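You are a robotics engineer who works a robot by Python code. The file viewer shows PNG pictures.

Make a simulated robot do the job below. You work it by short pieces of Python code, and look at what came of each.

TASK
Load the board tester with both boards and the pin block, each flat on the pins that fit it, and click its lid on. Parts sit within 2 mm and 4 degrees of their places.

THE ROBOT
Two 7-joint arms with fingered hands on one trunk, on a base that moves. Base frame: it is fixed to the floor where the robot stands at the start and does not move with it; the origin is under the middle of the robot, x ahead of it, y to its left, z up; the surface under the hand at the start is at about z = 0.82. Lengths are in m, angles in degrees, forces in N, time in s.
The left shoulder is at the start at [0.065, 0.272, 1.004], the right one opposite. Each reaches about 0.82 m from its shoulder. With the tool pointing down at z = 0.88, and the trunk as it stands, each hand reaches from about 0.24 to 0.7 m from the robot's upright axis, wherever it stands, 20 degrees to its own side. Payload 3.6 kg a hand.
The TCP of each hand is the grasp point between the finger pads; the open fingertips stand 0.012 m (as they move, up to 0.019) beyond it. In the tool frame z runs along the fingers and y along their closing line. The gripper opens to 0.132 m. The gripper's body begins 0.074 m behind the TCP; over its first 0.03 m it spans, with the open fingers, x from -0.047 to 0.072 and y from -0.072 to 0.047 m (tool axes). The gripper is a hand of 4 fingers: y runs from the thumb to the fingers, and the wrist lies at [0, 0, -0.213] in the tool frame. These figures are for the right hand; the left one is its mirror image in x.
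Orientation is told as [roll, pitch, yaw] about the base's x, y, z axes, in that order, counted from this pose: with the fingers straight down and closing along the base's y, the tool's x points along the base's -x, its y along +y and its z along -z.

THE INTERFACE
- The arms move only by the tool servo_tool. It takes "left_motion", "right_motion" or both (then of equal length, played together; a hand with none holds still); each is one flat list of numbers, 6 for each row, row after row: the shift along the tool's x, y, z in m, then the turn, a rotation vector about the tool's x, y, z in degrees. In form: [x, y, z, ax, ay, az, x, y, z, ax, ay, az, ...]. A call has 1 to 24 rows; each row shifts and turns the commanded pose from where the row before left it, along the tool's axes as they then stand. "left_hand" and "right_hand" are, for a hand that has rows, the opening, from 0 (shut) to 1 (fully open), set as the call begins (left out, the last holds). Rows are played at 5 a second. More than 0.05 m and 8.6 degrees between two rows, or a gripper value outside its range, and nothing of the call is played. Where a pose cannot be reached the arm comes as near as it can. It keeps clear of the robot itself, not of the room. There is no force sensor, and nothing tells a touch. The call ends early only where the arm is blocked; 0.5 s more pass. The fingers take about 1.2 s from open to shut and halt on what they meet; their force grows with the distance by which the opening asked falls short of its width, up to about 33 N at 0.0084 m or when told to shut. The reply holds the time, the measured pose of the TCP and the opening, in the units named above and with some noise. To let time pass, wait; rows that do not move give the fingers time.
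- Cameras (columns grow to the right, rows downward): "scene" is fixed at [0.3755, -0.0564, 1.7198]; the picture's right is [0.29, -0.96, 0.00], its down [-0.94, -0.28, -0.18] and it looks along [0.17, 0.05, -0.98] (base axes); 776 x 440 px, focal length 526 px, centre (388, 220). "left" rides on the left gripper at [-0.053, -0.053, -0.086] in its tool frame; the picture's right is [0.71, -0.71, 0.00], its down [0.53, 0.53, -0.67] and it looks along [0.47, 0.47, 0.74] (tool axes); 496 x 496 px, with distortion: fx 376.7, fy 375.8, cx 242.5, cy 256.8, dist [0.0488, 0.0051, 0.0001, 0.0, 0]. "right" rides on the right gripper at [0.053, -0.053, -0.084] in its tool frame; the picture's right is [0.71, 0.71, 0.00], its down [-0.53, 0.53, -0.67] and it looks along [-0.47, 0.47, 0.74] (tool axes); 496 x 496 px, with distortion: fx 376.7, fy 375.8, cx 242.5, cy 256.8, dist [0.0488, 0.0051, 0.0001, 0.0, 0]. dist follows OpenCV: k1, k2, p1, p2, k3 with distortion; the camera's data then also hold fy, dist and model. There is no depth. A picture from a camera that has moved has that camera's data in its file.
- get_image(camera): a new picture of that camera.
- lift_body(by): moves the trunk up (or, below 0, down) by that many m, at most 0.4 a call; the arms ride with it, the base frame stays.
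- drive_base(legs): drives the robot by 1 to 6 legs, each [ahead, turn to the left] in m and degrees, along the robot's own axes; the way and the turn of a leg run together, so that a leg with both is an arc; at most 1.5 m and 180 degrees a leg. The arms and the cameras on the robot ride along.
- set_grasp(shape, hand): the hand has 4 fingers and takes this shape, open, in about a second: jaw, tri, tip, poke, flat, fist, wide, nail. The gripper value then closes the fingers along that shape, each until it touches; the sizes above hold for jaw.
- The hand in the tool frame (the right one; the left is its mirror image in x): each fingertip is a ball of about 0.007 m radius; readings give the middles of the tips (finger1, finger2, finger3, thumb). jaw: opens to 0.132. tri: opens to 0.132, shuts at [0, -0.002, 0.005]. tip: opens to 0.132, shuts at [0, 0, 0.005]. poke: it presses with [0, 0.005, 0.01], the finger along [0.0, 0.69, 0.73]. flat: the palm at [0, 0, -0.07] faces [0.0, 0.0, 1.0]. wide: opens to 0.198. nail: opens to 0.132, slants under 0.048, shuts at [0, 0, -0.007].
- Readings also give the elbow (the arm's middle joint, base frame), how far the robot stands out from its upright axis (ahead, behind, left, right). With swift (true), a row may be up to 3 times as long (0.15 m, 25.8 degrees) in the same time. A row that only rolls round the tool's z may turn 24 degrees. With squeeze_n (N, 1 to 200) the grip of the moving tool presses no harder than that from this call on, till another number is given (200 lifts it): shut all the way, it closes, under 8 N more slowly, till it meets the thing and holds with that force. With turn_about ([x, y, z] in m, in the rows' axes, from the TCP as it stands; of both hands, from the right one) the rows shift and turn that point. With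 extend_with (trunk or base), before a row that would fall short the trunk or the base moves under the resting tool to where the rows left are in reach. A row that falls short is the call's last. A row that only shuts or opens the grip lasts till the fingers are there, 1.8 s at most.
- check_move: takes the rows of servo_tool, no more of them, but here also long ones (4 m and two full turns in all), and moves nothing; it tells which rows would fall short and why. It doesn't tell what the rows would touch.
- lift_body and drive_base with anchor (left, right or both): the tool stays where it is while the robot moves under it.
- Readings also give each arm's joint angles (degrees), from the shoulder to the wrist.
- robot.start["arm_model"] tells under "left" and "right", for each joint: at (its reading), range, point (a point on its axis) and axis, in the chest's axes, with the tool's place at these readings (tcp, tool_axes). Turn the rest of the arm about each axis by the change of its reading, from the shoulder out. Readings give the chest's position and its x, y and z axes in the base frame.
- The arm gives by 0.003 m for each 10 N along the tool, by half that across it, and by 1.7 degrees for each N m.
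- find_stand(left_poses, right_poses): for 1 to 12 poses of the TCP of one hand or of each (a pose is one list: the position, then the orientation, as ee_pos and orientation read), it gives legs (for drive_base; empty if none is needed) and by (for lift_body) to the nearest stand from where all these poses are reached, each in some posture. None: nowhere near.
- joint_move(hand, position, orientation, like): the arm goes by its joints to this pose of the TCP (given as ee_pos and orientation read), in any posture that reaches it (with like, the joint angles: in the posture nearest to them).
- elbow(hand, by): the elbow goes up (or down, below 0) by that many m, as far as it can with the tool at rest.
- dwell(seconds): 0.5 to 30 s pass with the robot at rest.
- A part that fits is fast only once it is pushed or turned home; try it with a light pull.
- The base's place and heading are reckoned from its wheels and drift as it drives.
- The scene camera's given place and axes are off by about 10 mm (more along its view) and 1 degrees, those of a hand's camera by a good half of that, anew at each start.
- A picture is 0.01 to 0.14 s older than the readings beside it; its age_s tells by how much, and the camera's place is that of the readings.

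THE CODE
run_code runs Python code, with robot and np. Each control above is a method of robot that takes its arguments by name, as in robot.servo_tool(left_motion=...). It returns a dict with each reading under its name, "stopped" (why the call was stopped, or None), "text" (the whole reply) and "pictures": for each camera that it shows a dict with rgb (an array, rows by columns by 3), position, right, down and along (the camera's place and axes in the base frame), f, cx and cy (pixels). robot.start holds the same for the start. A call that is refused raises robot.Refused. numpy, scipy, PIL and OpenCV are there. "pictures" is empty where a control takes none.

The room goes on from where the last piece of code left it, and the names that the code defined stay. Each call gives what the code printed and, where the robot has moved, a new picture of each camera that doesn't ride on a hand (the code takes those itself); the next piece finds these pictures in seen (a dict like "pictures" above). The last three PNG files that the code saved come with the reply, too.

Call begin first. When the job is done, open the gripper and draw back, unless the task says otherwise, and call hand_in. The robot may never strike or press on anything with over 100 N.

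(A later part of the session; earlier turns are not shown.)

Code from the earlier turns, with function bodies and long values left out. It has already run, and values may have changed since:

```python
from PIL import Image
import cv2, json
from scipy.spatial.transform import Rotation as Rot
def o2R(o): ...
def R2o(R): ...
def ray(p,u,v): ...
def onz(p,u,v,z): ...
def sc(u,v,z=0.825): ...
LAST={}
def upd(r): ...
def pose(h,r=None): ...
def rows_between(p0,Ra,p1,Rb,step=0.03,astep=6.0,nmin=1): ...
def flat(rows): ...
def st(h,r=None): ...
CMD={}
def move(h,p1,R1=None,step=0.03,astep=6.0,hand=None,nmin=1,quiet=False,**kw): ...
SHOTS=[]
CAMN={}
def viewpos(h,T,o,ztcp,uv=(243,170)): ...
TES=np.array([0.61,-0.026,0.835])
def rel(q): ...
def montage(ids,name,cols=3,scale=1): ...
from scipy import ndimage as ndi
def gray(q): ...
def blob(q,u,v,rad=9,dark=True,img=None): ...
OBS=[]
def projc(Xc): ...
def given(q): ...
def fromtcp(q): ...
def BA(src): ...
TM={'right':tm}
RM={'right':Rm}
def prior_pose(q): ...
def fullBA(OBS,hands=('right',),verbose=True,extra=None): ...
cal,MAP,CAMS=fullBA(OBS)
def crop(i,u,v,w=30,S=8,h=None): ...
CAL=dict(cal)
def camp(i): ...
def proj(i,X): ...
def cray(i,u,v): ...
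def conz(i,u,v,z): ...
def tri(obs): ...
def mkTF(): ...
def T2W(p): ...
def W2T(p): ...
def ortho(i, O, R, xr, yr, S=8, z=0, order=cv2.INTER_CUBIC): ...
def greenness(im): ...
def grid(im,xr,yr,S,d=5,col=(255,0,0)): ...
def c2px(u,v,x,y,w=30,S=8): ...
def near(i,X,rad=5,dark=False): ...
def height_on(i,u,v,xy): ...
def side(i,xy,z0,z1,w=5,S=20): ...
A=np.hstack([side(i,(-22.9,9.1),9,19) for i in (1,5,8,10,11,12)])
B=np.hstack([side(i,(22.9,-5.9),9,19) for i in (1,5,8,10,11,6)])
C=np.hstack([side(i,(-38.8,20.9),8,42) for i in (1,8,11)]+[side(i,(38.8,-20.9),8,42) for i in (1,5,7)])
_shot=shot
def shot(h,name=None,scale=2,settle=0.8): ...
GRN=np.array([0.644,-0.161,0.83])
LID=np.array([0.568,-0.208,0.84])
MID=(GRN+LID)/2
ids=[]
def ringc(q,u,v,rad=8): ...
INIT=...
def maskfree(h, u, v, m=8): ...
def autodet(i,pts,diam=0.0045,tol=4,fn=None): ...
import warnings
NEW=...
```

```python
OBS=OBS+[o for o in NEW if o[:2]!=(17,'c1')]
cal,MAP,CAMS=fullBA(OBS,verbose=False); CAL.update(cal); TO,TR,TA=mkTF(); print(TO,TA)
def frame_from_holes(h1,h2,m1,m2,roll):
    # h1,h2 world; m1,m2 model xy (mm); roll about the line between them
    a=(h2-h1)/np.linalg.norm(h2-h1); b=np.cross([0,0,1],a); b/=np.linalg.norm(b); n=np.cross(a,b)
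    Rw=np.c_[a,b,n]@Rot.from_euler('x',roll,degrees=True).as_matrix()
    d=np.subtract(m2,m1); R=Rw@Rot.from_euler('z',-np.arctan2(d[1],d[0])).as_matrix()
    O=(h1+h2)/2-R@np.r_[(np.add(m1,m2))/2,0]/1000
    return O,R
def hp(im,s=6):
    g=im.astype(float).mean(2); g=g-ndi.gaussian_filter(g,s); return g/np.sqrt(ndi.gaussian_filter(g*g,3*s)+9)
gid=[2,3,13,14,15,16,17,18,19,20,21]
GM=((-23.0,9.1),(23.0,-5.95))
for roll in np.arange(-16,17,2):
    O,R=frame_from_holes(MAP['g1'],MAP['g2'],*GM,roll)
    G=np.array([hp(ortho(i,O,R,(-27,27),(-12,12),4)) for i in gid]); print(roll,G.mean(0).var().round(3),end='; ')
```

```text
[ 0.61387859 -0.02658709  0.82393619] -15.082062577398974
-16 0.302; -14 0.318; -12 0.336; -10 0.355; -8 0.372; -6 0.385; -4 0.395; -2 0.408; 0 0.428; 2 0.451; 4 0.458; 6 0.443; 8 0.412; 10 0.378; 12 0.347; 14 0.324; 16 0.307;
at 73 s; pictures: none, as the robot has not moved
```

```python
def mask_ortho(i,O,R,xr,yr,S):
    xs=np.arange(xr[0],xr[1],1/S); ys=np.arange(yr[1],yr[0],-1/S); X,Y=np.meshgrid(xs,ys); return X,Y
def score(ids,O,R,xr,yr,m=None,S=4):
    G=np.array([hp(ortho(i,O,R,xr,yr,S)) for i in ids]).mean(0)
    return (G[m] if m is not None else G).var()
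X,Y=mask_ortho(0,0,0,(-29,29),(-14,14),4); m=(abs(Y)>9)|(abs(X)>19)
rs=np.arange(0,8,0.5); sc_=[score(gid,*frame_from_holes(MAP['g1'],MAP['g2'],*GM,r),(-29,29),(-14,14),m) for r in rs]; print(np.c_[rs,sc_].round(3).T)
GO,GR=frame_from_holes(MAP['g1'],MAP['g2'],*GM,rs[np.argmax(sc_)]); print(GO,Rot.from_matrix(GR).as_euler('xyz',degrees=True),GR[:,2])
xr,yr=(-36,36),(-22,22)
Image.fromarray(grid(np.mean([ortho(i,GO,GR,xr,yr,18) for i in gid],0).astype(np.uint8),xr,yr,18)).save('a.png')
LM=((-38.95,21.0),(38.95,-21.0))
lids=[3,15,16,18,19,20]
for roll in np.arange(-10,11,1):
    O,R=frame_from_holes(MAP['l1'],MAP['l2'],*LM,roll)
    X,Y=mask_ortho(0,0,0,(-50,50),(-32,32),3); m=np.hypot(X,Y)>26
    print(roll,score(lids,O,R,(-50,50),(-32,32),m,3).round(3),end='; ')
```

```text
[[0.    0.5   1.    1.5   2.    2.5   3.    3.5   4.    4.5   5.    5.5
  6.    6.5   7.    7.5  ]
 [0.476 0.487 0.497 0.506 0.514 0.521 0.526 0.529 0.53  0.529 0.526 0.521
  0.513 0.505 0.495 0.484]]
[ 0.64151659 -0.16035639  0.83053767] [  0.16344784 -12.19728333 -15.16447861] [-0.20466691  0.05251492  0.97742194]
-10 0.231; -9 0.237; -8 0.244; -7 0.252; -6 0.263; -5 0.274; -4 0.287; -3 0.3; -2 0.313; -1 0.327; 0 0.341; 1 0.357; 2 0.373; 3 0.385; 4 0.388; 5 0.383; 6 0.372; 7 0.358; 8 0.346; 9 0.335; 10 0.324;
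at 73 s; pictures: a.png
```

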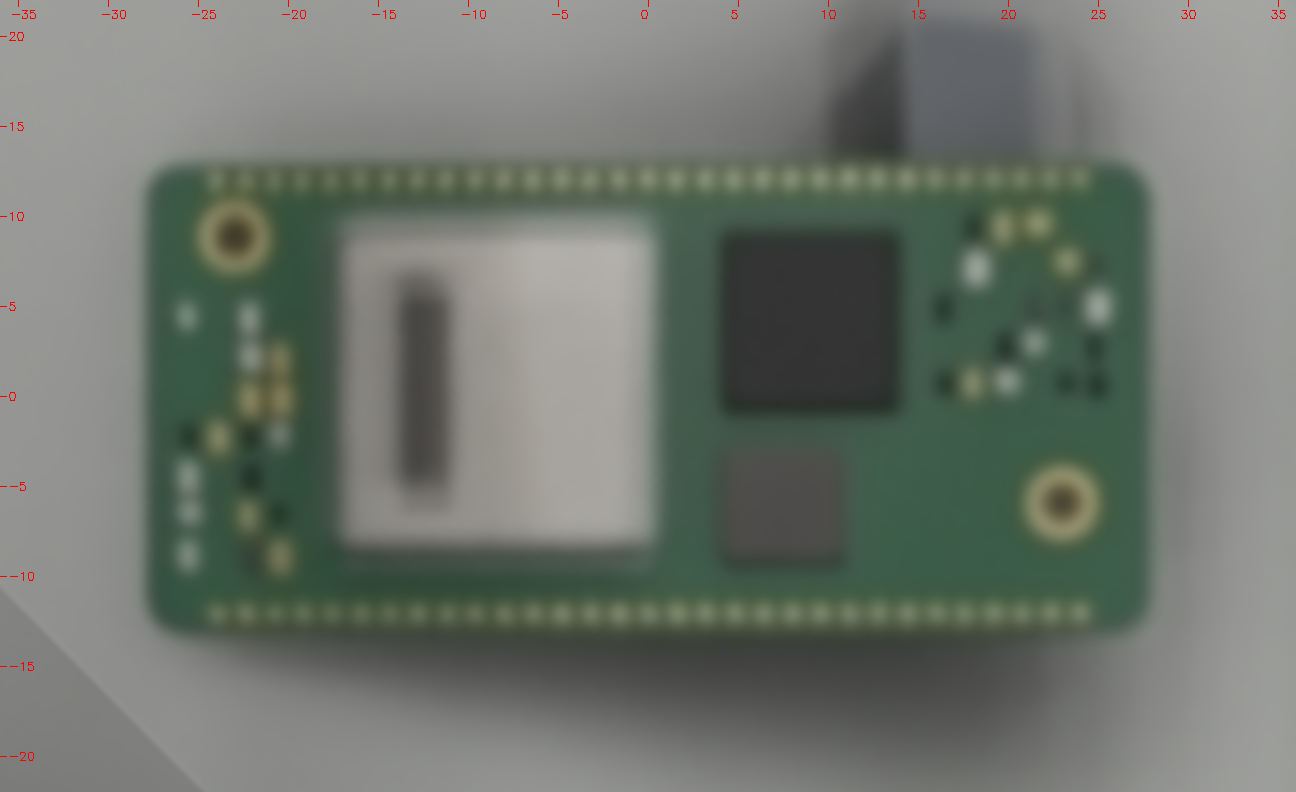

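```python
LO,LR=frame_from_holes(MAP['l1'],MAP['l2'],*LM,3.8); print(LO,Rot.from_matrix(LR).as_euler('xyz',degrees=True),LR[:,2])
xr,yr=(-56,56),(-36,36)
Image.fromarray(grid(np.clip(np.mean([ortho(i,LO,LR,xr,yr,11) for i in lids],0)*2,0,255).astype(np.uint8),xr,yr,11)).save('b.png')
move('right',[0.58,-0.28,0.99],[0,0,-15])
r=upd(robot.set_grasp(shape='nail',hand='left')); print(r['left_fingertips'])
TM['left']=TM['right']*[-1,1,1]
q=shot('left'); t,Rc=rel(q); print(t,Rc); CAMN['left']=(t,Rc); SHOTS.pop()
BLU=np.array([0.632,0.092,0.83]); BLK=np.array([0.659,0.163,0.835])
lviews=[(BLK,[0,0,-15],0.92,(243,170)),(BLK,[0,0,-70],0.91,(243,150)),(BLK,[0,0,-120],0.91,(243,150)),(BLU,[0,0,-70],0.90,(243,150)),(BLU,[0,0,-15],0.90,(243,150)),(BLU,[0,0,30],0.90,(243,150)),(BLK,[0,0,30],0.91,(243,150)),(BLK,[0,0,90],0.91,(243,150)),(BLU,[0,0,90],0.90,(243,150)),
 (TES,[0,0,90],0.91,(243,170)),(TES,[0,0,30],0.90,(243,190)),(TES,[-14,-14,10],0.925,(243,150)),(TES,[0,0,-15],0.90,(243,200)),(TES,[0,12,-30],0.92,(243,200)),(TES,[0,0,-60],0.94,(243,150)),(TES,[0,0,-105],0.90,(243,170))]
for T,o,z,uv in lviews:
    p=viewpos('left',T,o,z,uv)
    c=robot.check_move(left_motion=flat(rows_between(*CMD['left'],p,o2R(o),1,60)))
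    print(o,p.round(3),c['text'][:120].replace('\n',' '))
```

```text
[ 0.56488874 -0.20612822  0.83807496] [  1.29683368  -5.59397696 166.12676018] [ 0.10003706 -0.00139496  0.99498273]
right t 74.9 pos [0.5813, -0.2823, 0.9909] ori [-0.2, 0.0, -14.8] gap 0.1315 J [122.2, 68.4, -90.1, 85.8, 117.8, -98.7, -32.4] stopped None
  err mm [ 1.3 -2.3  0.9] deg [-0.19  0.05  0.2 ]
[[-0.0952, -0.0006, -0.0078], [0.0006, 0.0727, 0.0048], [0.0946, 0.0, -0.008], [0.0002, -0.0731, 0.0051]]
shot 22
[-0.0533     -0.05385229 -0.08720614] [[ 0.7074      0.5241      0.4744    ]
 [-0.70680521  0.52673262  0.47209746]
 [-0.0023664  -0.66932034  0.74297717]]
[0, 0, -15] [0.67  0.146 0.92 ] every row is in reach left fingertips at the last pose, as now bent (base frame): [[0.762, 0.123, 0.932], [0.688, 0.218,
[0, 0, -70] [0.658 0.159 0.91 ] every row is in reach left fingertips at the last pose, as now bent (base frame): [[0.69, 0.07, 0.922], [0.726, 0.185, 0
[0, 0, -120] [0.656 0.161 0.91 ] every row is in reach left fingertips at the last pose, as now bent (base frame): [[0.607, 0.079, 0.922], [0.718, 0.126,
[0, 0, -70] [0.632 0.09  0.9  ] every row is in reach left fingertips at the last pose, as now bent (base frame): [[0.664, 0.001, 0.912], [0.7, 0.116, 0
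[0, 0, -15] [0.634 0.091 0.9  ] every row is in reach left fingertips at the last pose, as now bent (base frame): [[0.725, 0.068, 0.912], [0.652, 0.163,
[0, 0, 30] [0.634 0.093 0.9  ] every row is in reach left fingertips at the last pose, as now bent (base frame): [[0.716, 0.142, 0.912], [0.596, 0.157,
[0, 0, 30] [0.663 0.163 0.91 ] every row is in reach left fingertips at the last pose, as now bent (base frame): [[0.745, 0.212, 0.922], [0.626, 0.227,
[0, 0, 90] [0.661 0.166 0.91 ] every row is in reach left fingertips at the last pose, as now bent (base frame): [[0.66, 0.264, 0.922], [0.587, 0.168, 
[0, 0, 90] [0.632 0.094 0.9  ] every row is in reach left fingertips at the last pose, as now bent (base frame): [[0.632, 0.191, 0.912], [0.558, 0.095,
[0, 0, 90] [ 0.619 -0.015  0.91 ] every row is in reach left fingertips at the last pose, as now bent (base frame): [[0.618, 0.082, 0.922], [0.545, -0.014
[0, 0, 30] [ 0.629 -0.03   0.9  ] every row is in reach left fingertips at the last pose, as now bent (base frame): [[0.711, 0.019, 0.912], [0.591, 0.034,
[-14, -14, 10] [ 0.595 -0.014  0.925] every row is in reach left fingertips at the last pose, as now bent (base frame): [[0.683, 0.005, 0.959], [0.587, 0.057,
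[0, 0, -15] [ 0.623 -0.047  0.9  ] every row is in reach left fingertips at the last pose, as now bent (base frame): [[0.715, -0.071, 0.912], [0.641, 0.025
[0, 12, -30] [ 0.639 -0.077  0.92 ] left hand would fall short: row 1 (row 1: the arm would meet the robot's body; short by 0.095 m and 8.0 degrees; no clea
[0, 0, -60] [ 0.606 -0.044  0.94 ] every row is in reach left fingertips at the last pose, as now bent (base frame): [[0.653, -0.126, 0.952], [0.669, -0.00
[0, 0, -105] [ 0.603 -0.031  0.9  ] every row is in reach left fingertips at the last pose, as now bent (base frame): [[0.577, -0.123, 0.912], [0.673, -0.04
at 77 s; pictures: scene, b.png
```

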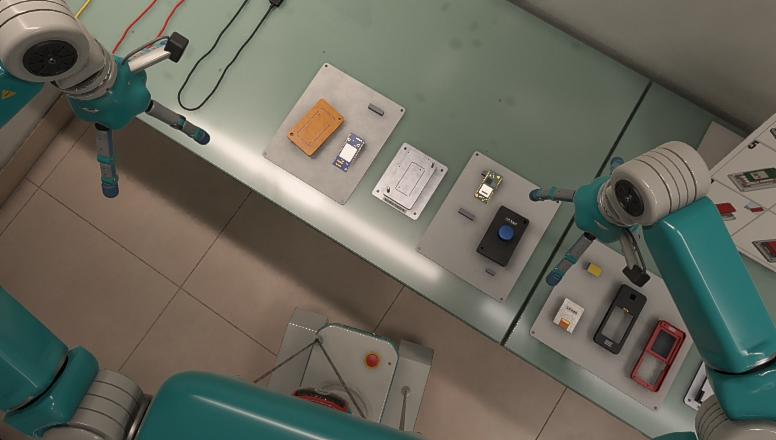

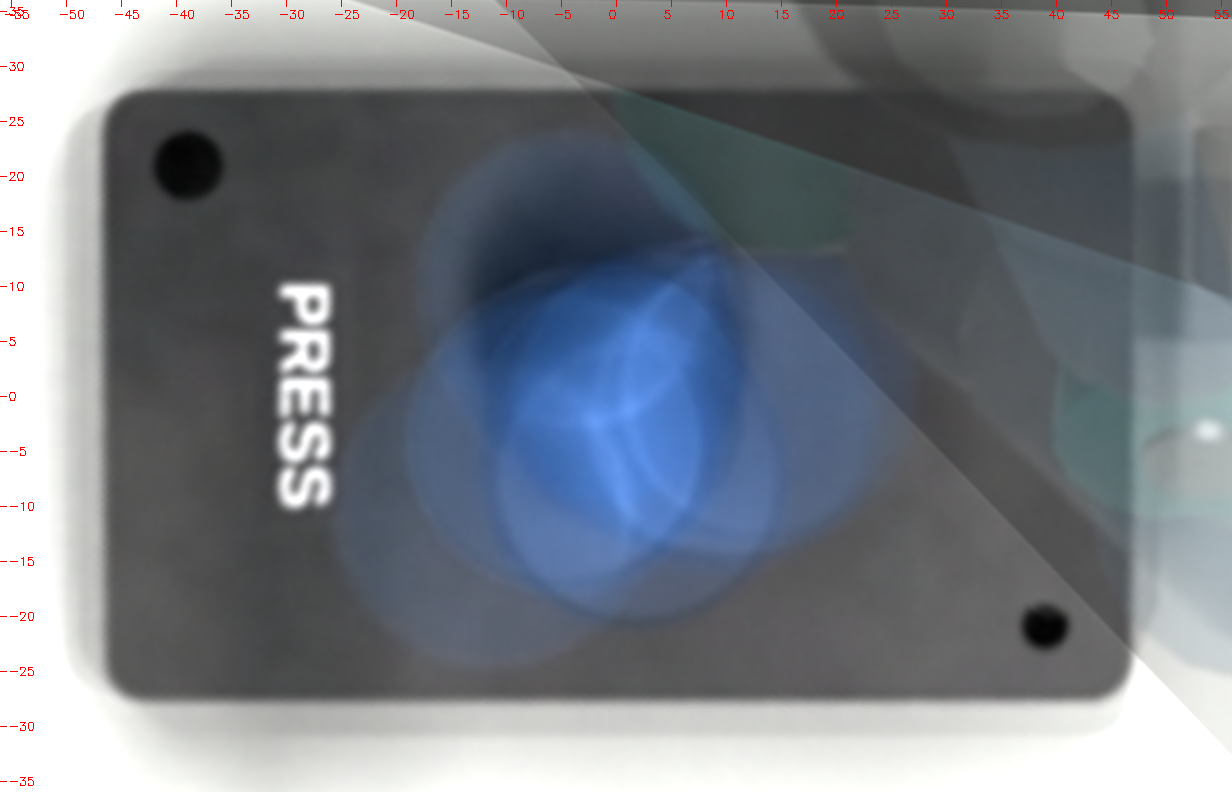

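```python
move('left',[0.64,0.17,0.97],[0,0,-15],quiet=True)
lviews=[v for v in lviews if v[1]!=[0,12,-30]]
lids_=[]
for T,o,z,uv in lviews:
    r=move('left',viewpos('left',T,o,z,uv),o,quiet=True)
    if r['stopped']: break
    lids_.append(shot('left')['id'])
montage(lids_[:9],'a.png'); montage(lids_[9:],'b.png')
```

```text
shot 22
shot 23
shot 24
shot 25
shot 26
shot 27
shot 28
shot 29
shot 30
shot 31
shot 32
shot 33
shot 34
shot 35
shot 36
at 119 s; pictures: scene, a.png, b.png
```

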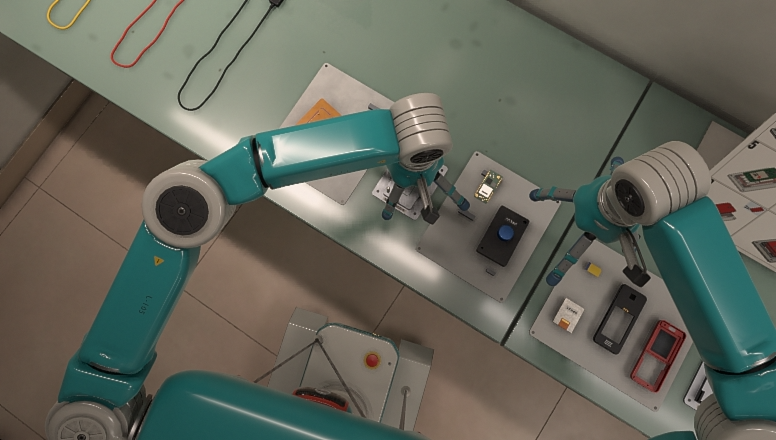

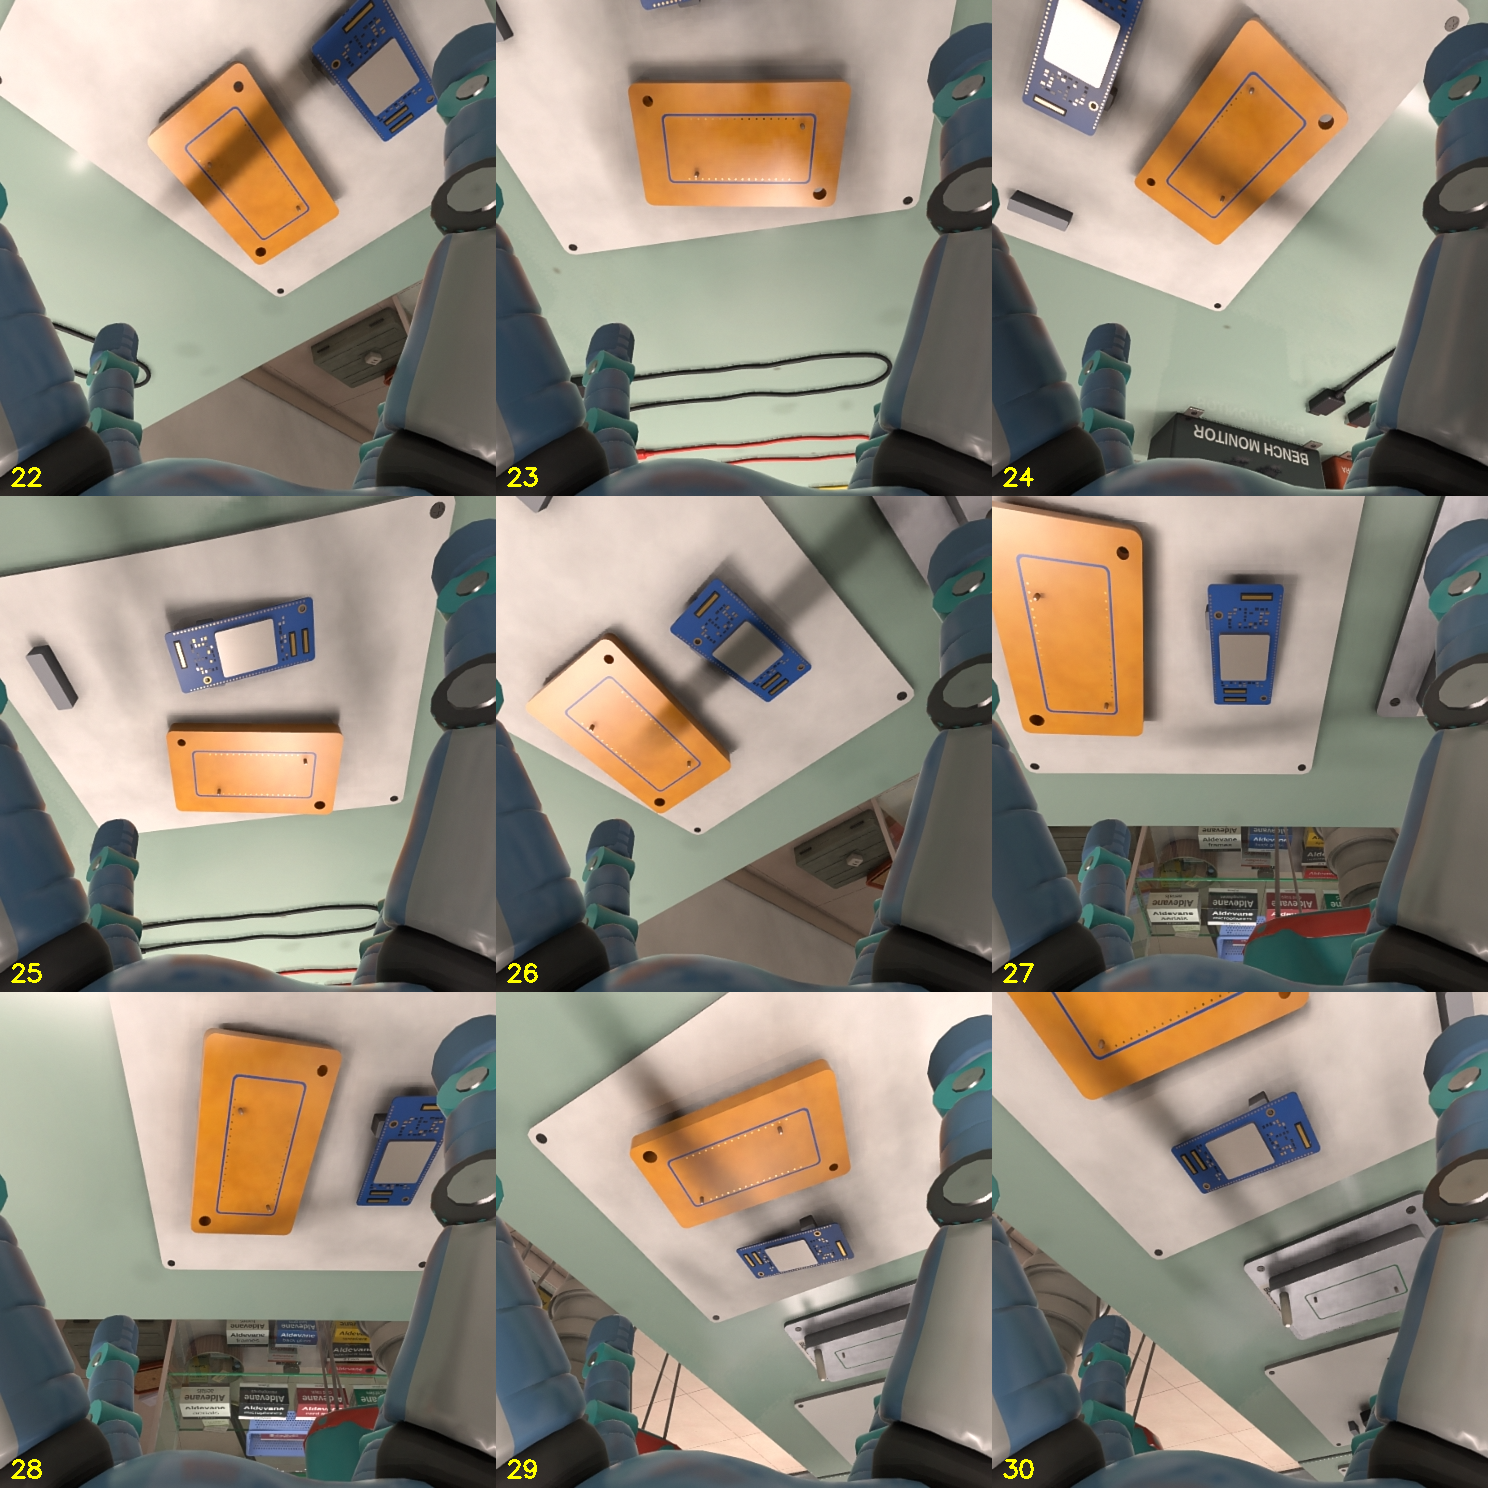

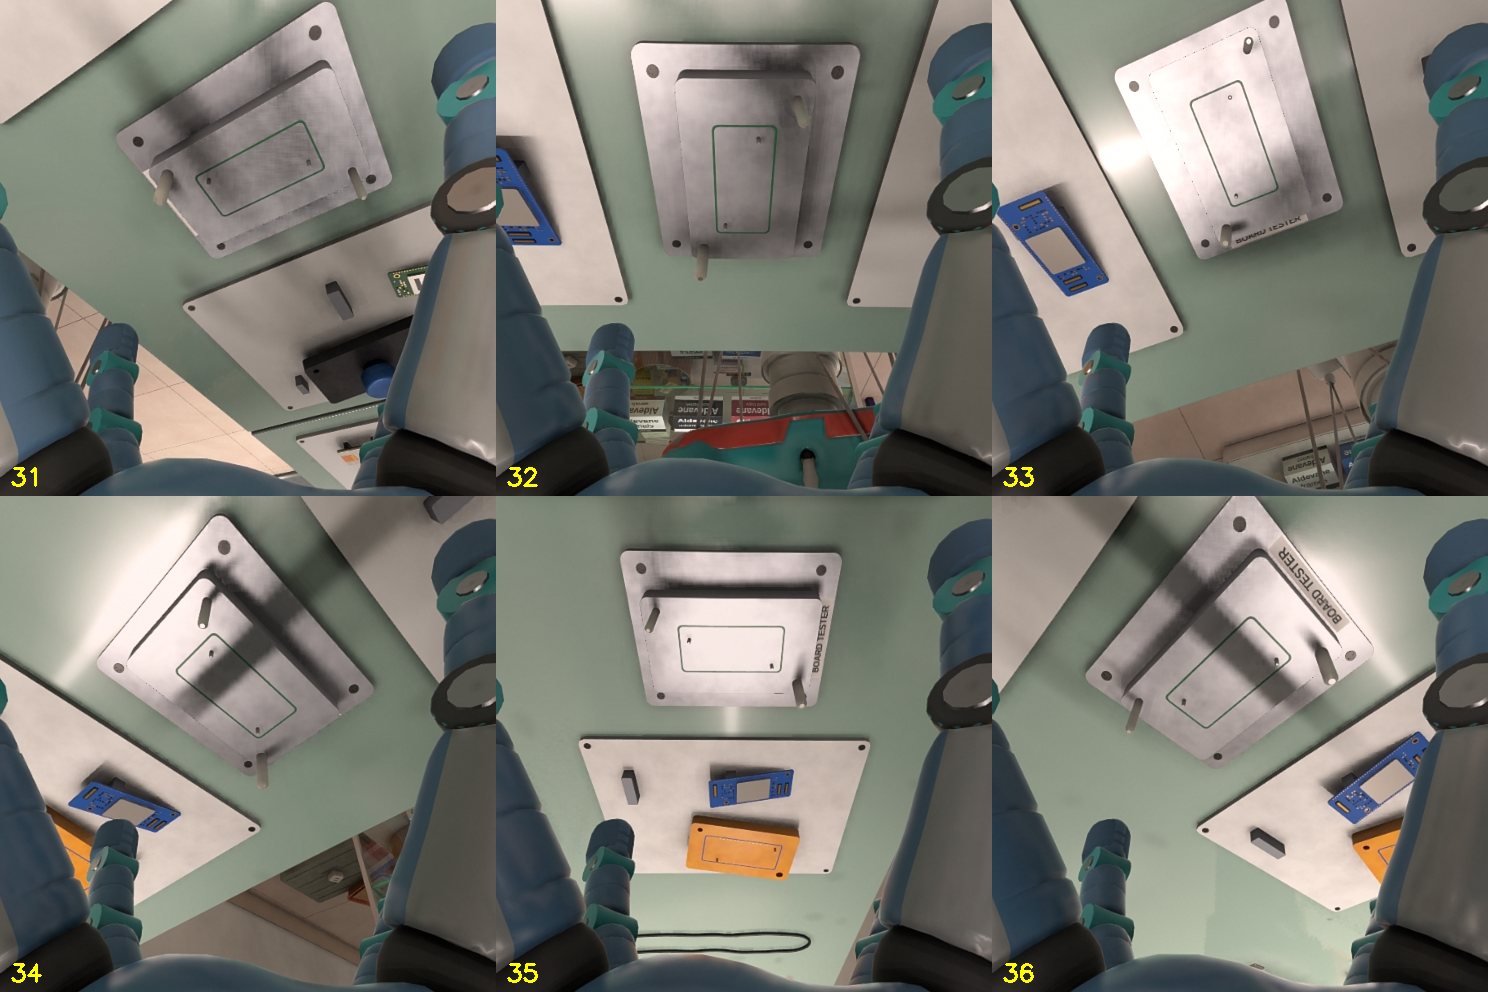

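```python
L0={22:dict(k2=(238,87),k1=(260,252),Lnl=(280,291),b2=(336,65),b1=(430,100)),
23:dict(k2=(151,101),Lfl=(77,247),Lnl=(412,201)),
24:dict(k2=(159,182),Lfl=(225,306),b2=(102,106)),
25:dict(b2=(207,184),b1=(302,113),k2=(181,247),k1=(319,309),Lnl=(394,303),Lnr=(437,14)),
26:dict(b2=(201,146),b1=(304,171),k2=(112,163),k1=(163,306),Lnl=(201,334),Lnr=(406,200)),
27:dict(k2=(130,57),k1=(45,224),Lnl=(42,270),Lnr=(309,271),b2=(223,120),b1=(272,203),c4=(403,206)),
28:dict(k2=(322,78),k1=(204,229),Lnl=(171,271),b2=(394,132)),
29:dict(Lnl=(45,146),k1=(153,165),k2=(337,175),Lnr=(220,325),b2=(323,241),b1=(265,282)),
30:dict(Lnr=(166,260),b2=(278,120),b1=(214,194),c4=(269,276)),
31:dict(c1=(315,32),c4=(138,141),c3=(221,245),c2=(371,179),Rnl=(190,307)),
32:dict(c1=(157,71),c2=(341,72),c4=(181,244),c3=(308,244),Lnr=(122,299),Rnl=(360,300)),
33:dict(c1=(142,86),c2=(282,22),c3=(334,197),c4=(212,244),Lnr=(181,329),Rnl=(419,247)),
34:dict(c2=(224,51),c1=(119,172),c3=(353,193),c4=(248,268),Lnr=(251,332)),
35:dict(c2=(144,72),c3=(325,74),c1=(165,199),Lfr=(90,250),Lnr=(365,251),k2=(203,334),Lnl=(329,374)),
36:dict(c3=(247,28),c4=(358,159),c2=(114,180),c1=(225,260),Lfr=(213,334),Lfl=(345,413))}
def ringb(q,u,v,rad=8):
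    im=q['rgb'].astype(float); q2={'rgb':np.dstack([im[...,0]-0.6*im[...,2]]*3)}
    q2['rgb'][...,1]=0
    return ringc(q2,u,v,rad)
LOBS=[]
for i,d in L0.items():
    for n,(u,v) in d.items():
        rad=10 if v<200 else (7 if v<280 else 5)
        if n=='k1': rad+=3
        if n[0]=='b': rad=8 if v<200 else 6
        b=(ringb if n[0]=='b' else blob)(SHOTS[i],u,v,rad)
        if b is None or np.hypot(b[0]-u,b[1]-v)>2.0: print('bad',i,n,b); continue
        LOBS.append((i,n,b[0],b[1]))
Ls=[q for q in SHOTS if q['hand']=='left']
TM['left']=np.mean([rel(q)[0] for q in Ls],0); RM['left']=Rot.from_matrix([rel(q)[1] for q in Ls]).mean().as_matrix()
Rs=[q for q in SHOTS if q['hand']=='right']
TM['right']=np.mean([rel(q)[0] for q in Rs],0); RM['right']=Rot.from_matrix([rel(q)[1] for q in Rs]).mean().as_matrix()
print(TM)
cal,MAP2,CAMS2=fullBA(OBS+LOBS,('right','left'))
for h in cal: print(h,TM[h]+RM[h]@cal[h][:3])
```

```text
bad 22 b1 (np.float64(431.7702371805191), np.float64(97.68198713363725), np.float64(4.938673407792113))
bad 27 b2 (np.float64(226.06613973362775), np.float64(118.83542149984628), np.float64(4.600826820390231))
bad 29 b2 (np.float64(320.92549504254765), np.float64(241.14847850833735), np.float64(3.2563319983529824))
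bad 29 b1 (np.float64(265.56590186881596), np.float64(284.8150995366059), np.float64(4.667368941459757))
bad 30 b1 (np.float64(215.8851640661761), np.float64(197.3612785525552), np.float64(5.431698406176479))
bad 32 c3 (np.float64(311.5385185237641), np.float64(244.09418935123549), np.float64(4.041444795466809))
{'right': array([ 0.05270446, -0.05324231, -0.08464433]), 'left': array([-0.05291503, -0.05359438, -0.0877571 ])}
px rms 0.0874806763549501
right cal mm [ -3.75   7.45 -14.2 ] deg [0.18 0.51 0.2 ] sd [0.25 0.88 0.98] [0.05 0.06 0.06]
left cal mm [-0.58 -0.66 -4.26] deg [ 0.53 -0.01 -0.06] sd [0.24 0.87 0.99] [0.05 0.06 0.06]
pose dev rms mm [0.29 0.45 0.35] deg [0.03  0.042 0.05 ]
Lfl [0.7775 0.1811 0.8245]
Lfr [0.7355 0.0243 0.8239]
Lnl [0.5871 0.233  0.824 ]
Lnr [0.5445 0.0761 0.8239]
Rfl [ 0.6945 -0.1272  0.8239]
Rfr [ 0.6521 -0.2847  0.8234]
Rnl [ 0.5036 -0.0753  0.824 ]
b1 [0.601  0.0878 0.8256]
b2 [0.652  0.0966 0.8352]
c1 [ 0.6683 -0.0021  0.824 ]
c2 [ 0.6484 -0.0753  0.824 ]
c3 [ 0.5598 -0.0513  0.824 ]
c4 [0.5796 0.022  0.824 ]
g1 [ 0.6222 -0.1458  0.8258]
g2 [ 0.6616 -0.1721  0.8354]
k1 [0.6289 0.1939 0.845 ]
k2 [0.6831 0.1247 0.8348]
l1 [ 0.5975 -0.2358  0.8348]
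l2 [ 0.5322 -0.1764  0.8414]
  big 30 c4 [-0.81  0.05]
right [ 0.05285077 -0.05867922 -0.10019268]
left [-0.05568413 -0.05554828 -0.09048648]
at 119 s; pictures: none, as the robot has not moved
```

```python
OBS=OBS+[o for o in LOBS if o[:2]!=(30,'c4')]
MAP,CAMS=MAP2,CAMS2; CAL.update(cal); TO,TR,TA=mkTF(); print(TO,TA)
for h in cal: CAMN[h]=(TM[h]+RM[h]@CAL[h][:3], RM[h]@Rot.from_rotvec(CAL[h][3:]).as_matrix())
print(np.linalg.norm(MAP['k1']-MAP['k2']),np.linalg.norm(MAP['l1']-MAP['l2']),np.linalg.norm(MAP['b1']-MAP['b2']),np.linalg.norm(MAP['g1']-MAP['g2']))
kid=[22,23,24,25,26,28,29,35]
rs=np.arange(-16,17,1.); s_=[score(kid,*frame_from_holes(MAP['k1'],MAP['k2'],*LM,r),(-44,44),(-25,25),None,3) for r in rs]; r0=rs[np.argmax(s_)]
rs=r0+np.arange(-1,1.1,.2); s_=[score(kid,*frame_from_holes(MAP['k1'],MAP['k2'],*LM,r),(-44,44),(-25,25),None,4) for r in rs]; r0=rs[np.argmax(s_)]
KO,KR=frame_from_holes(MAP['k1'],MAP['k2'],*LM,r0); print(r0,KO,Rot.from_matrix(KR).as_euler('xyz',degrees=True),KR[:,2])
xr,yr=(-54,54),(-34,34)
Image.fromarray(grid(np.mean([ortho(i,KO,KR,xr,yr,13) for i in kid],0).astype(np.uint8),xr,yr,13)).save('a.png')
bid=[25,26,27,29,30,33,35]
d=np.linalg.norm(MAP['b1']-MAP['b2'])*1000
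BM=((-28.3,-10.3),(-28.3+np.sqrt(d*d-20.6**2),10.3))
rs=np.arange(-16,17,.5); s_=[score(bid,*frame_from_holes(MAP['b1'],MAP['b2'],*BM,r),(-32,32),(-14,14),None,4) for r in rs]; r0=rs[np.argmax(s_)]; print(np.round(s_,2))
BO,BR=frame_from_holes(MAP['b1'],MAP['b2'],*BM,r0); print(r0,BO,Rot.from_matrix(BR).as_euler('xyz',degrees=True),BR[:,2],BM)
xr,yr=(-40,40),(-22,22)
Image.fromarray(grid(np.mean([ortho(i,BO,BR,xr,yr,17) for i in bid],0).astype(np.uint8),xr,yr,17)).save('b.png')
```

```text
[ 0.6140387  -0.02666532  0.82399083] -15.161159845546678
0.08843032643044568 0.0884864674097578 0.05265675912643469 0.04833474362500329
6.6 [0.65599956 0.15927301 0.83988934] [  8.92727039   2.68916474 -23.79436039] [-0.02019894 -0.16068998  0.98679822]
[0.3  0.31 0.32 0.32 0.33 0.34 0.34 0.35 0.35 0.36 0.36 0.37 0.37 0.38
 0.38 0.39 0.4  0.4  0.41 0.41 0.42 0.42 0.42 0.41 0.41 0.41 0.4  0.39
 0.39 0.38 0.37 0.37 0.36 0.36 0.35 0.35 0.34 0.34 0.33 0.33 0.33 0.32
 0.32 0.31 0.3  0.3  0.29 0.29 0.28 0.28 0.27 0.27 0.26 0.26 0.25 0.25
 0.24 0.24 0.24 0.23 0.23 0.23 0.22 0.22 0.22 0.22]
-5.5 [0.63033685 0.09127824 0.83122131] [ -0.87285423 -11.87432479 -13.69444096] [-0.19628653  0.06350864  0.97848774] ((-28.3, -10.3), (np.float64(20.160027669197245), 10.3))
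at 119 s; pictures: a.png, b.png
```

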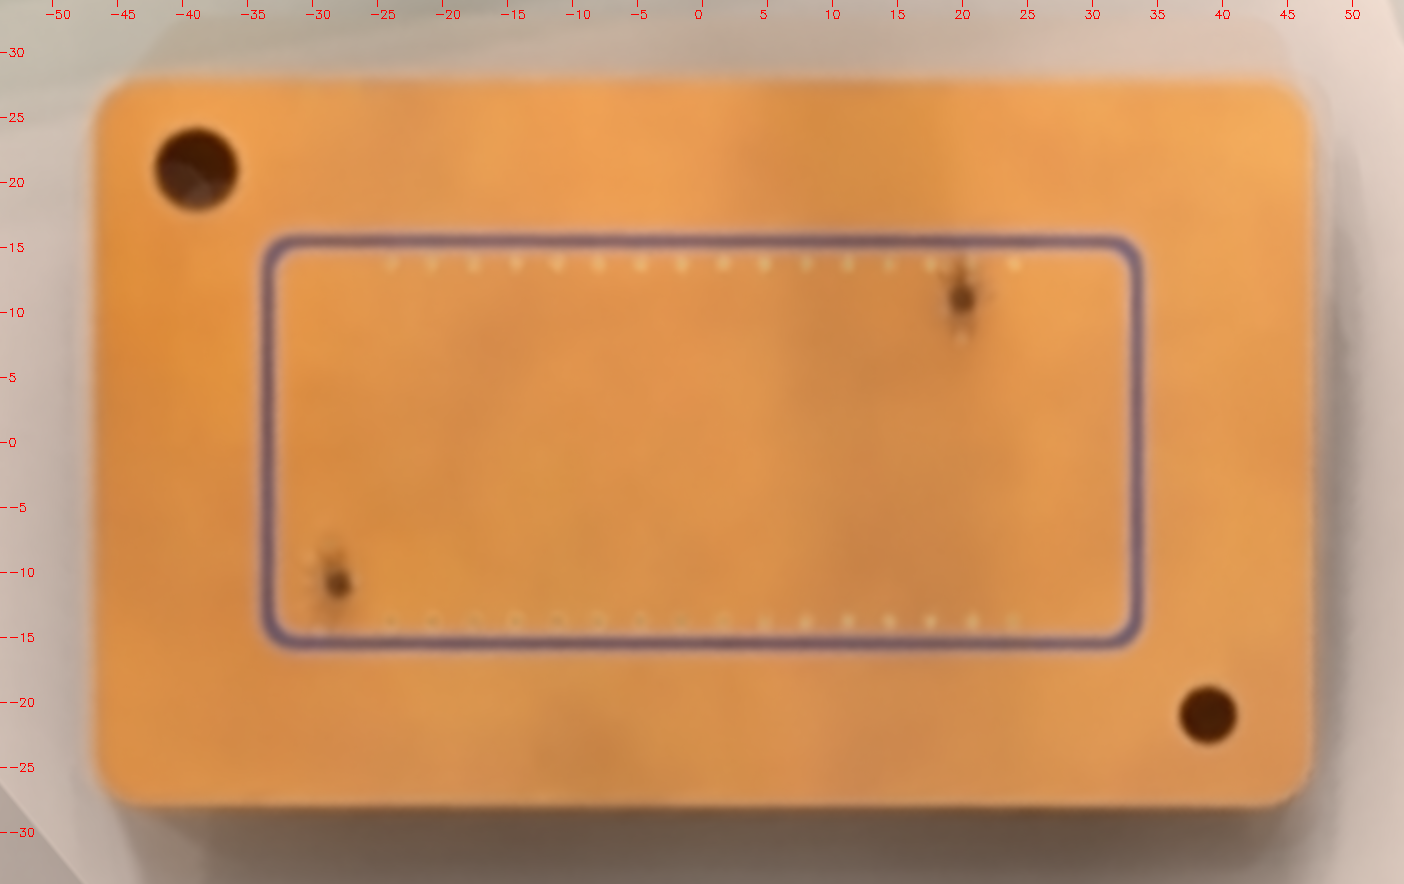

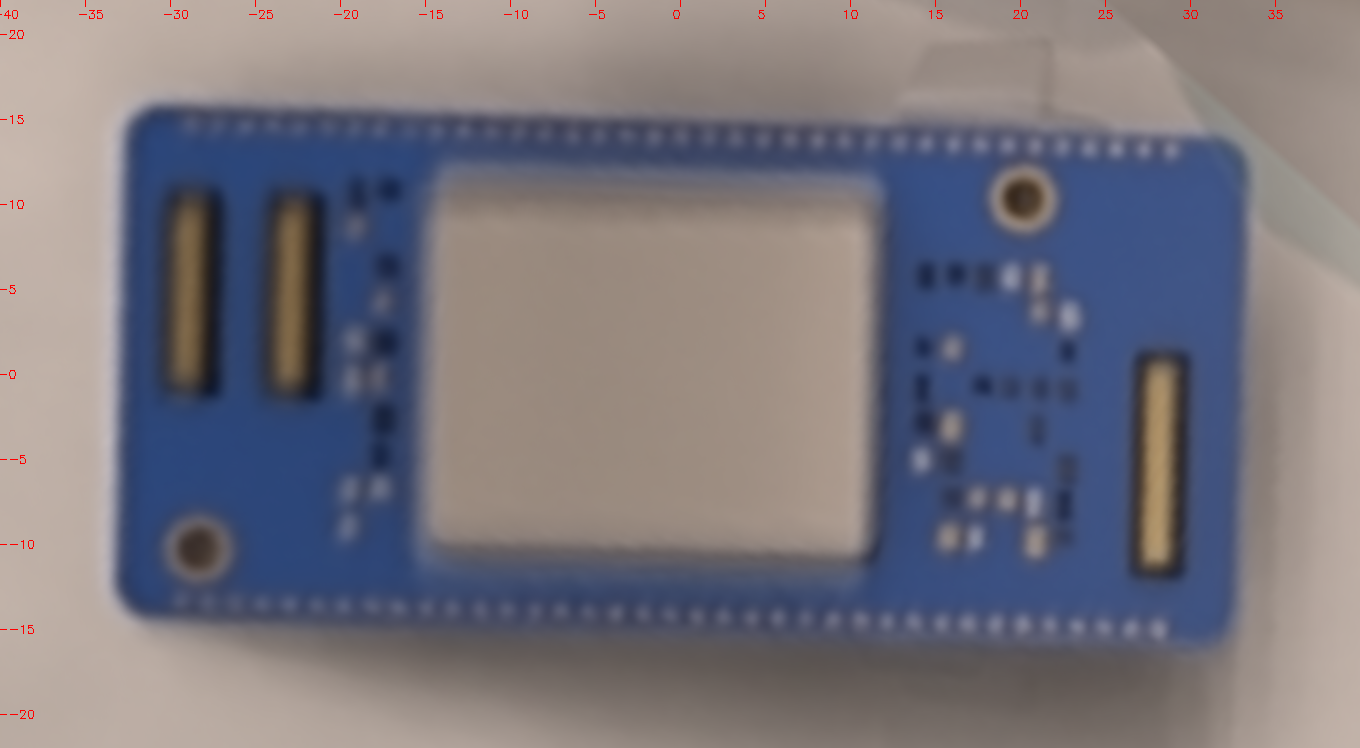

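```python
BM=((-27.95,-10.95),(19.95,10.95))
BO,BR=frame_from_holes(MAP['b1'],MAP['b2'],*BM,-5.0); print(BO,Rot.from_matrix(BR).as_euler('xyz',degrees=True))
move('left',[0.60,0.20,0.99],[0,0,-15],quiet=True)
move('right',[0.58,-0.15,0.97],[0,0,-15],quiet=True)
def grip(h,val,n=1,**kw):
    r=upd(robot.servo_tool(**{h+'_motion':[0.]*6*n,h+'_hand':float(val)},**kw))
    print(h,'grip',val,'gap',r[h+'_finger_gap'],'tips',r[h+'_fingertips'],r['stopped']); return r
ids=[]
for v in [0.4,0.33,0.27,0.2,0.1]:
    grip('right',v,3); ids.append(shot('right')['id'])
montage(ids,'a.png')
Image.fromarray(crop(ids[3],243,230,150,4,110)).save('b.png')
```

```text
[0.630246   0.09118958 0.83119401] [ -0.09380963 -11.68553256 -15.26925446]
right grip 0.4 gap 0.0527 tips [[0.096, -0.0001, -0.009], [-0.0001, 0.0324, -0.0036], [-0.0961, -0.0002, -0.0091], [0.0002, -0.0333, -0.0041]] None
shot 37
right grip 0.33 gap 0.0414 tips [[0.096, -0.0001, -0.009], [0.0004, 0.028, -0.0072], [-0.0906, 0.0006, -0.0036], [-0.0002, -0.0276, -0.0074]] None
shot 38
right grip 0.27 gap 0.035 tips [[0.0914, -0.0007, -0.0059], [-0.0003, 0.024, -0.0071], [-0.0959, 0.0004, -0.0098], [0.0001, -0.0245, -0.0073]] None
shot 39
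right grip 0.2 gap 0.0262 tips [[0.0914, -0.0007, -0.0059], [0.0011, 0.0201, -0.0072], [-0.093, -0.0004, -0.0067], [0.0003, -0.02, -0.006]] None
shot 40
right grip 0.1 gap 0.0127 tips [[0.0905, -0.0001, -0.0041], [0.0001, 0.0126, -0.0075], [-0.0911, -0.0003, -0.0049], [0.0004, -0.0125, -0.0069]] None
shot 41
at 137 s; pictures: scene, a.png, b.png
```

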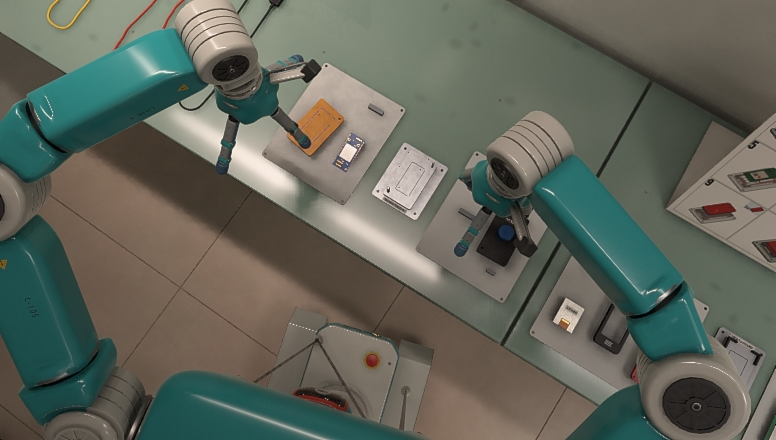

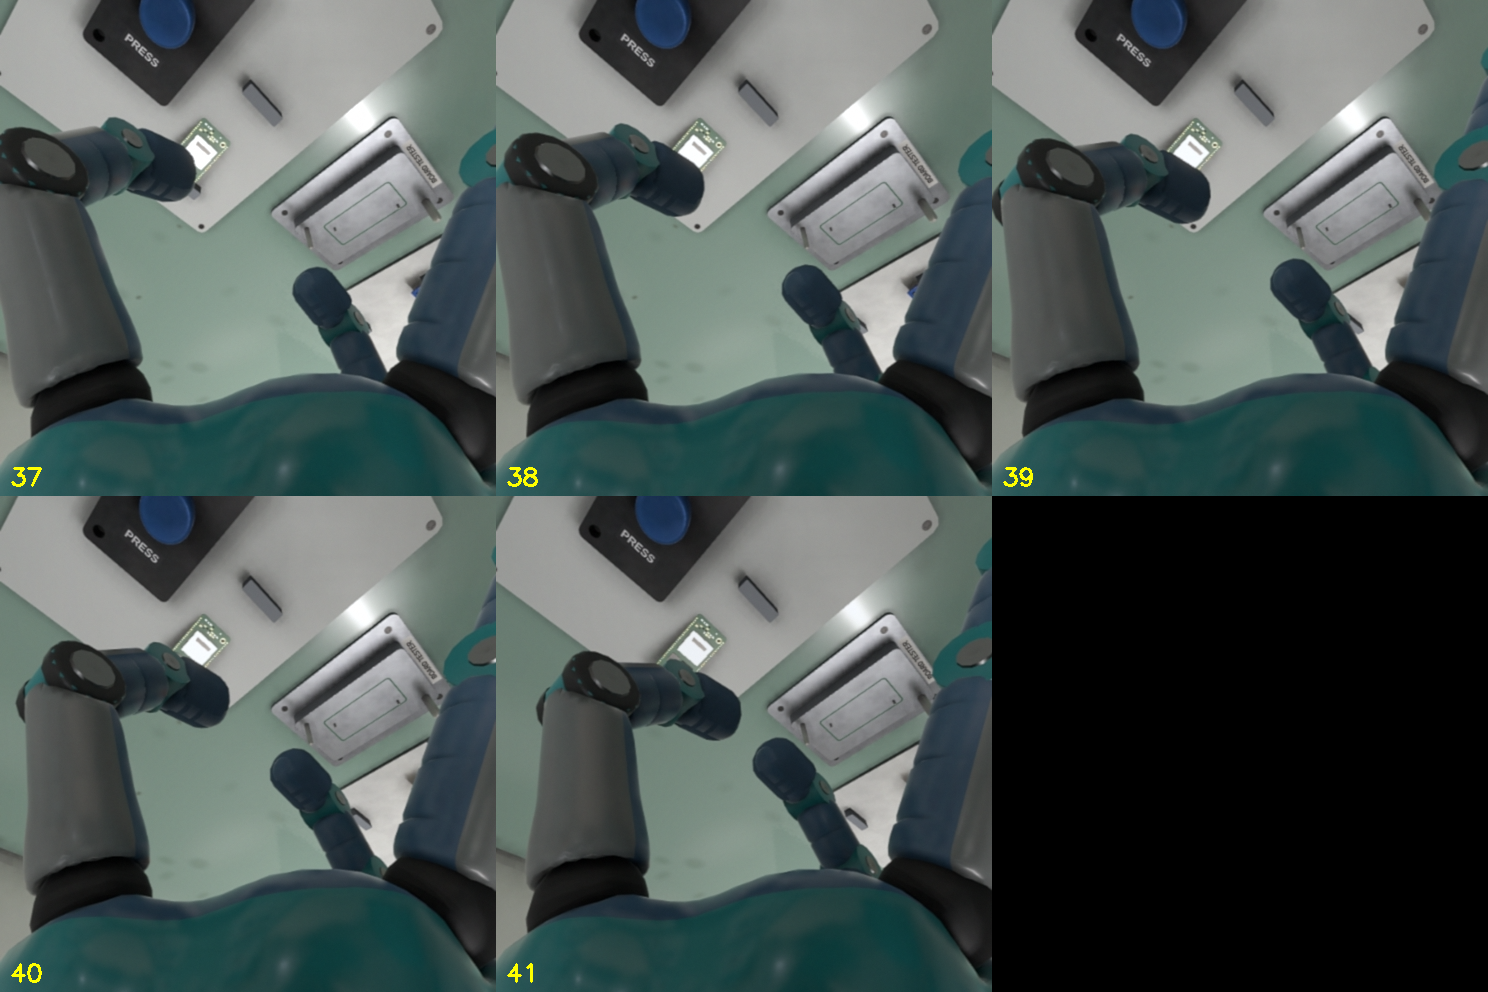

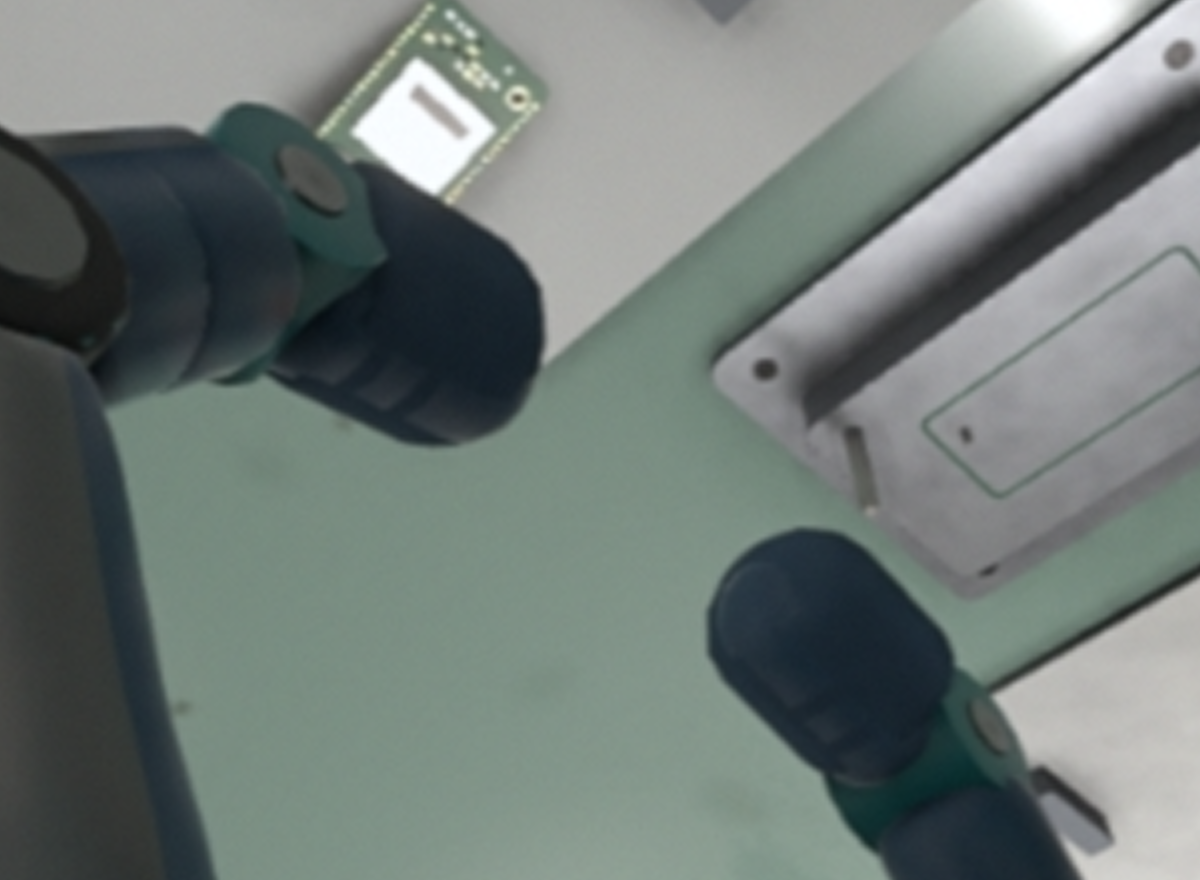

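```python
grip('right',0.25,3)
move('right',[0.56,-0.12,0.94],[0,0,-80],quiet=True)
move('left',[0.56,0.09,0.95],[0,0,75],quiet=True)
q=shot('left'); i=q['id']
qr=shot('right')
def toolpose(i):
    c,R=camp(i); t,Rc=CAMN[SHOTS[i]['hand']]; Rt=R@Rc.T; return c-Rt@t,Rt
def ballov(i,im,centres,u0,v0,S,r=0.007):
    for X in centres:
        c,R=camp(i); d=(X-c)/np.linalg.norm(X-c); a=np.cross(d,[0,0,1]); a/=np.linalg.norm(a); b=np.cross(d,a)
        th=np.linspace(0,2*np.pi,40); uv=proj(i,X+r*(np.outer(np.cos(th),a)+np.outer(np.sin(th),b)))
        for p in (uv-(u0,v0))*S: cv2.circle(im,(int(p[0]),int(p[1])),1,(255,255,0),-1)
    return im
p,Rt=toolpose(qr['id']); C=[p+Rt@np.array(t) for t in qr['tips']]
u,v=proj(i,p)[0]; print(u,v)
Image.fromarray(q['rgb']).resize((992,992)).save('a.png')
Image.fromarray(ballov(i,crop(i,u,v,60,10),C,u-60,v-60,10)).save('b.png')
Image.fromarray(ballov(qr['id'],crop(qr['id'],243,230,150,4,110),C,93,120,4)).save('c.png')
```

```text
right grip 0.25 gap 0.032 tips [[0.0907, 0.0002, -0.0042], [-0.0006, 0.0229, -0.0073], [-0.0911, -0.0003, -0.0049], [0.0001, -0.0223, -0.0067]] None
shot 42
shot 43
620.6325382556827 403.471047740229
at 146 s; pictures: scene, a.png, b.png, c.png
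```

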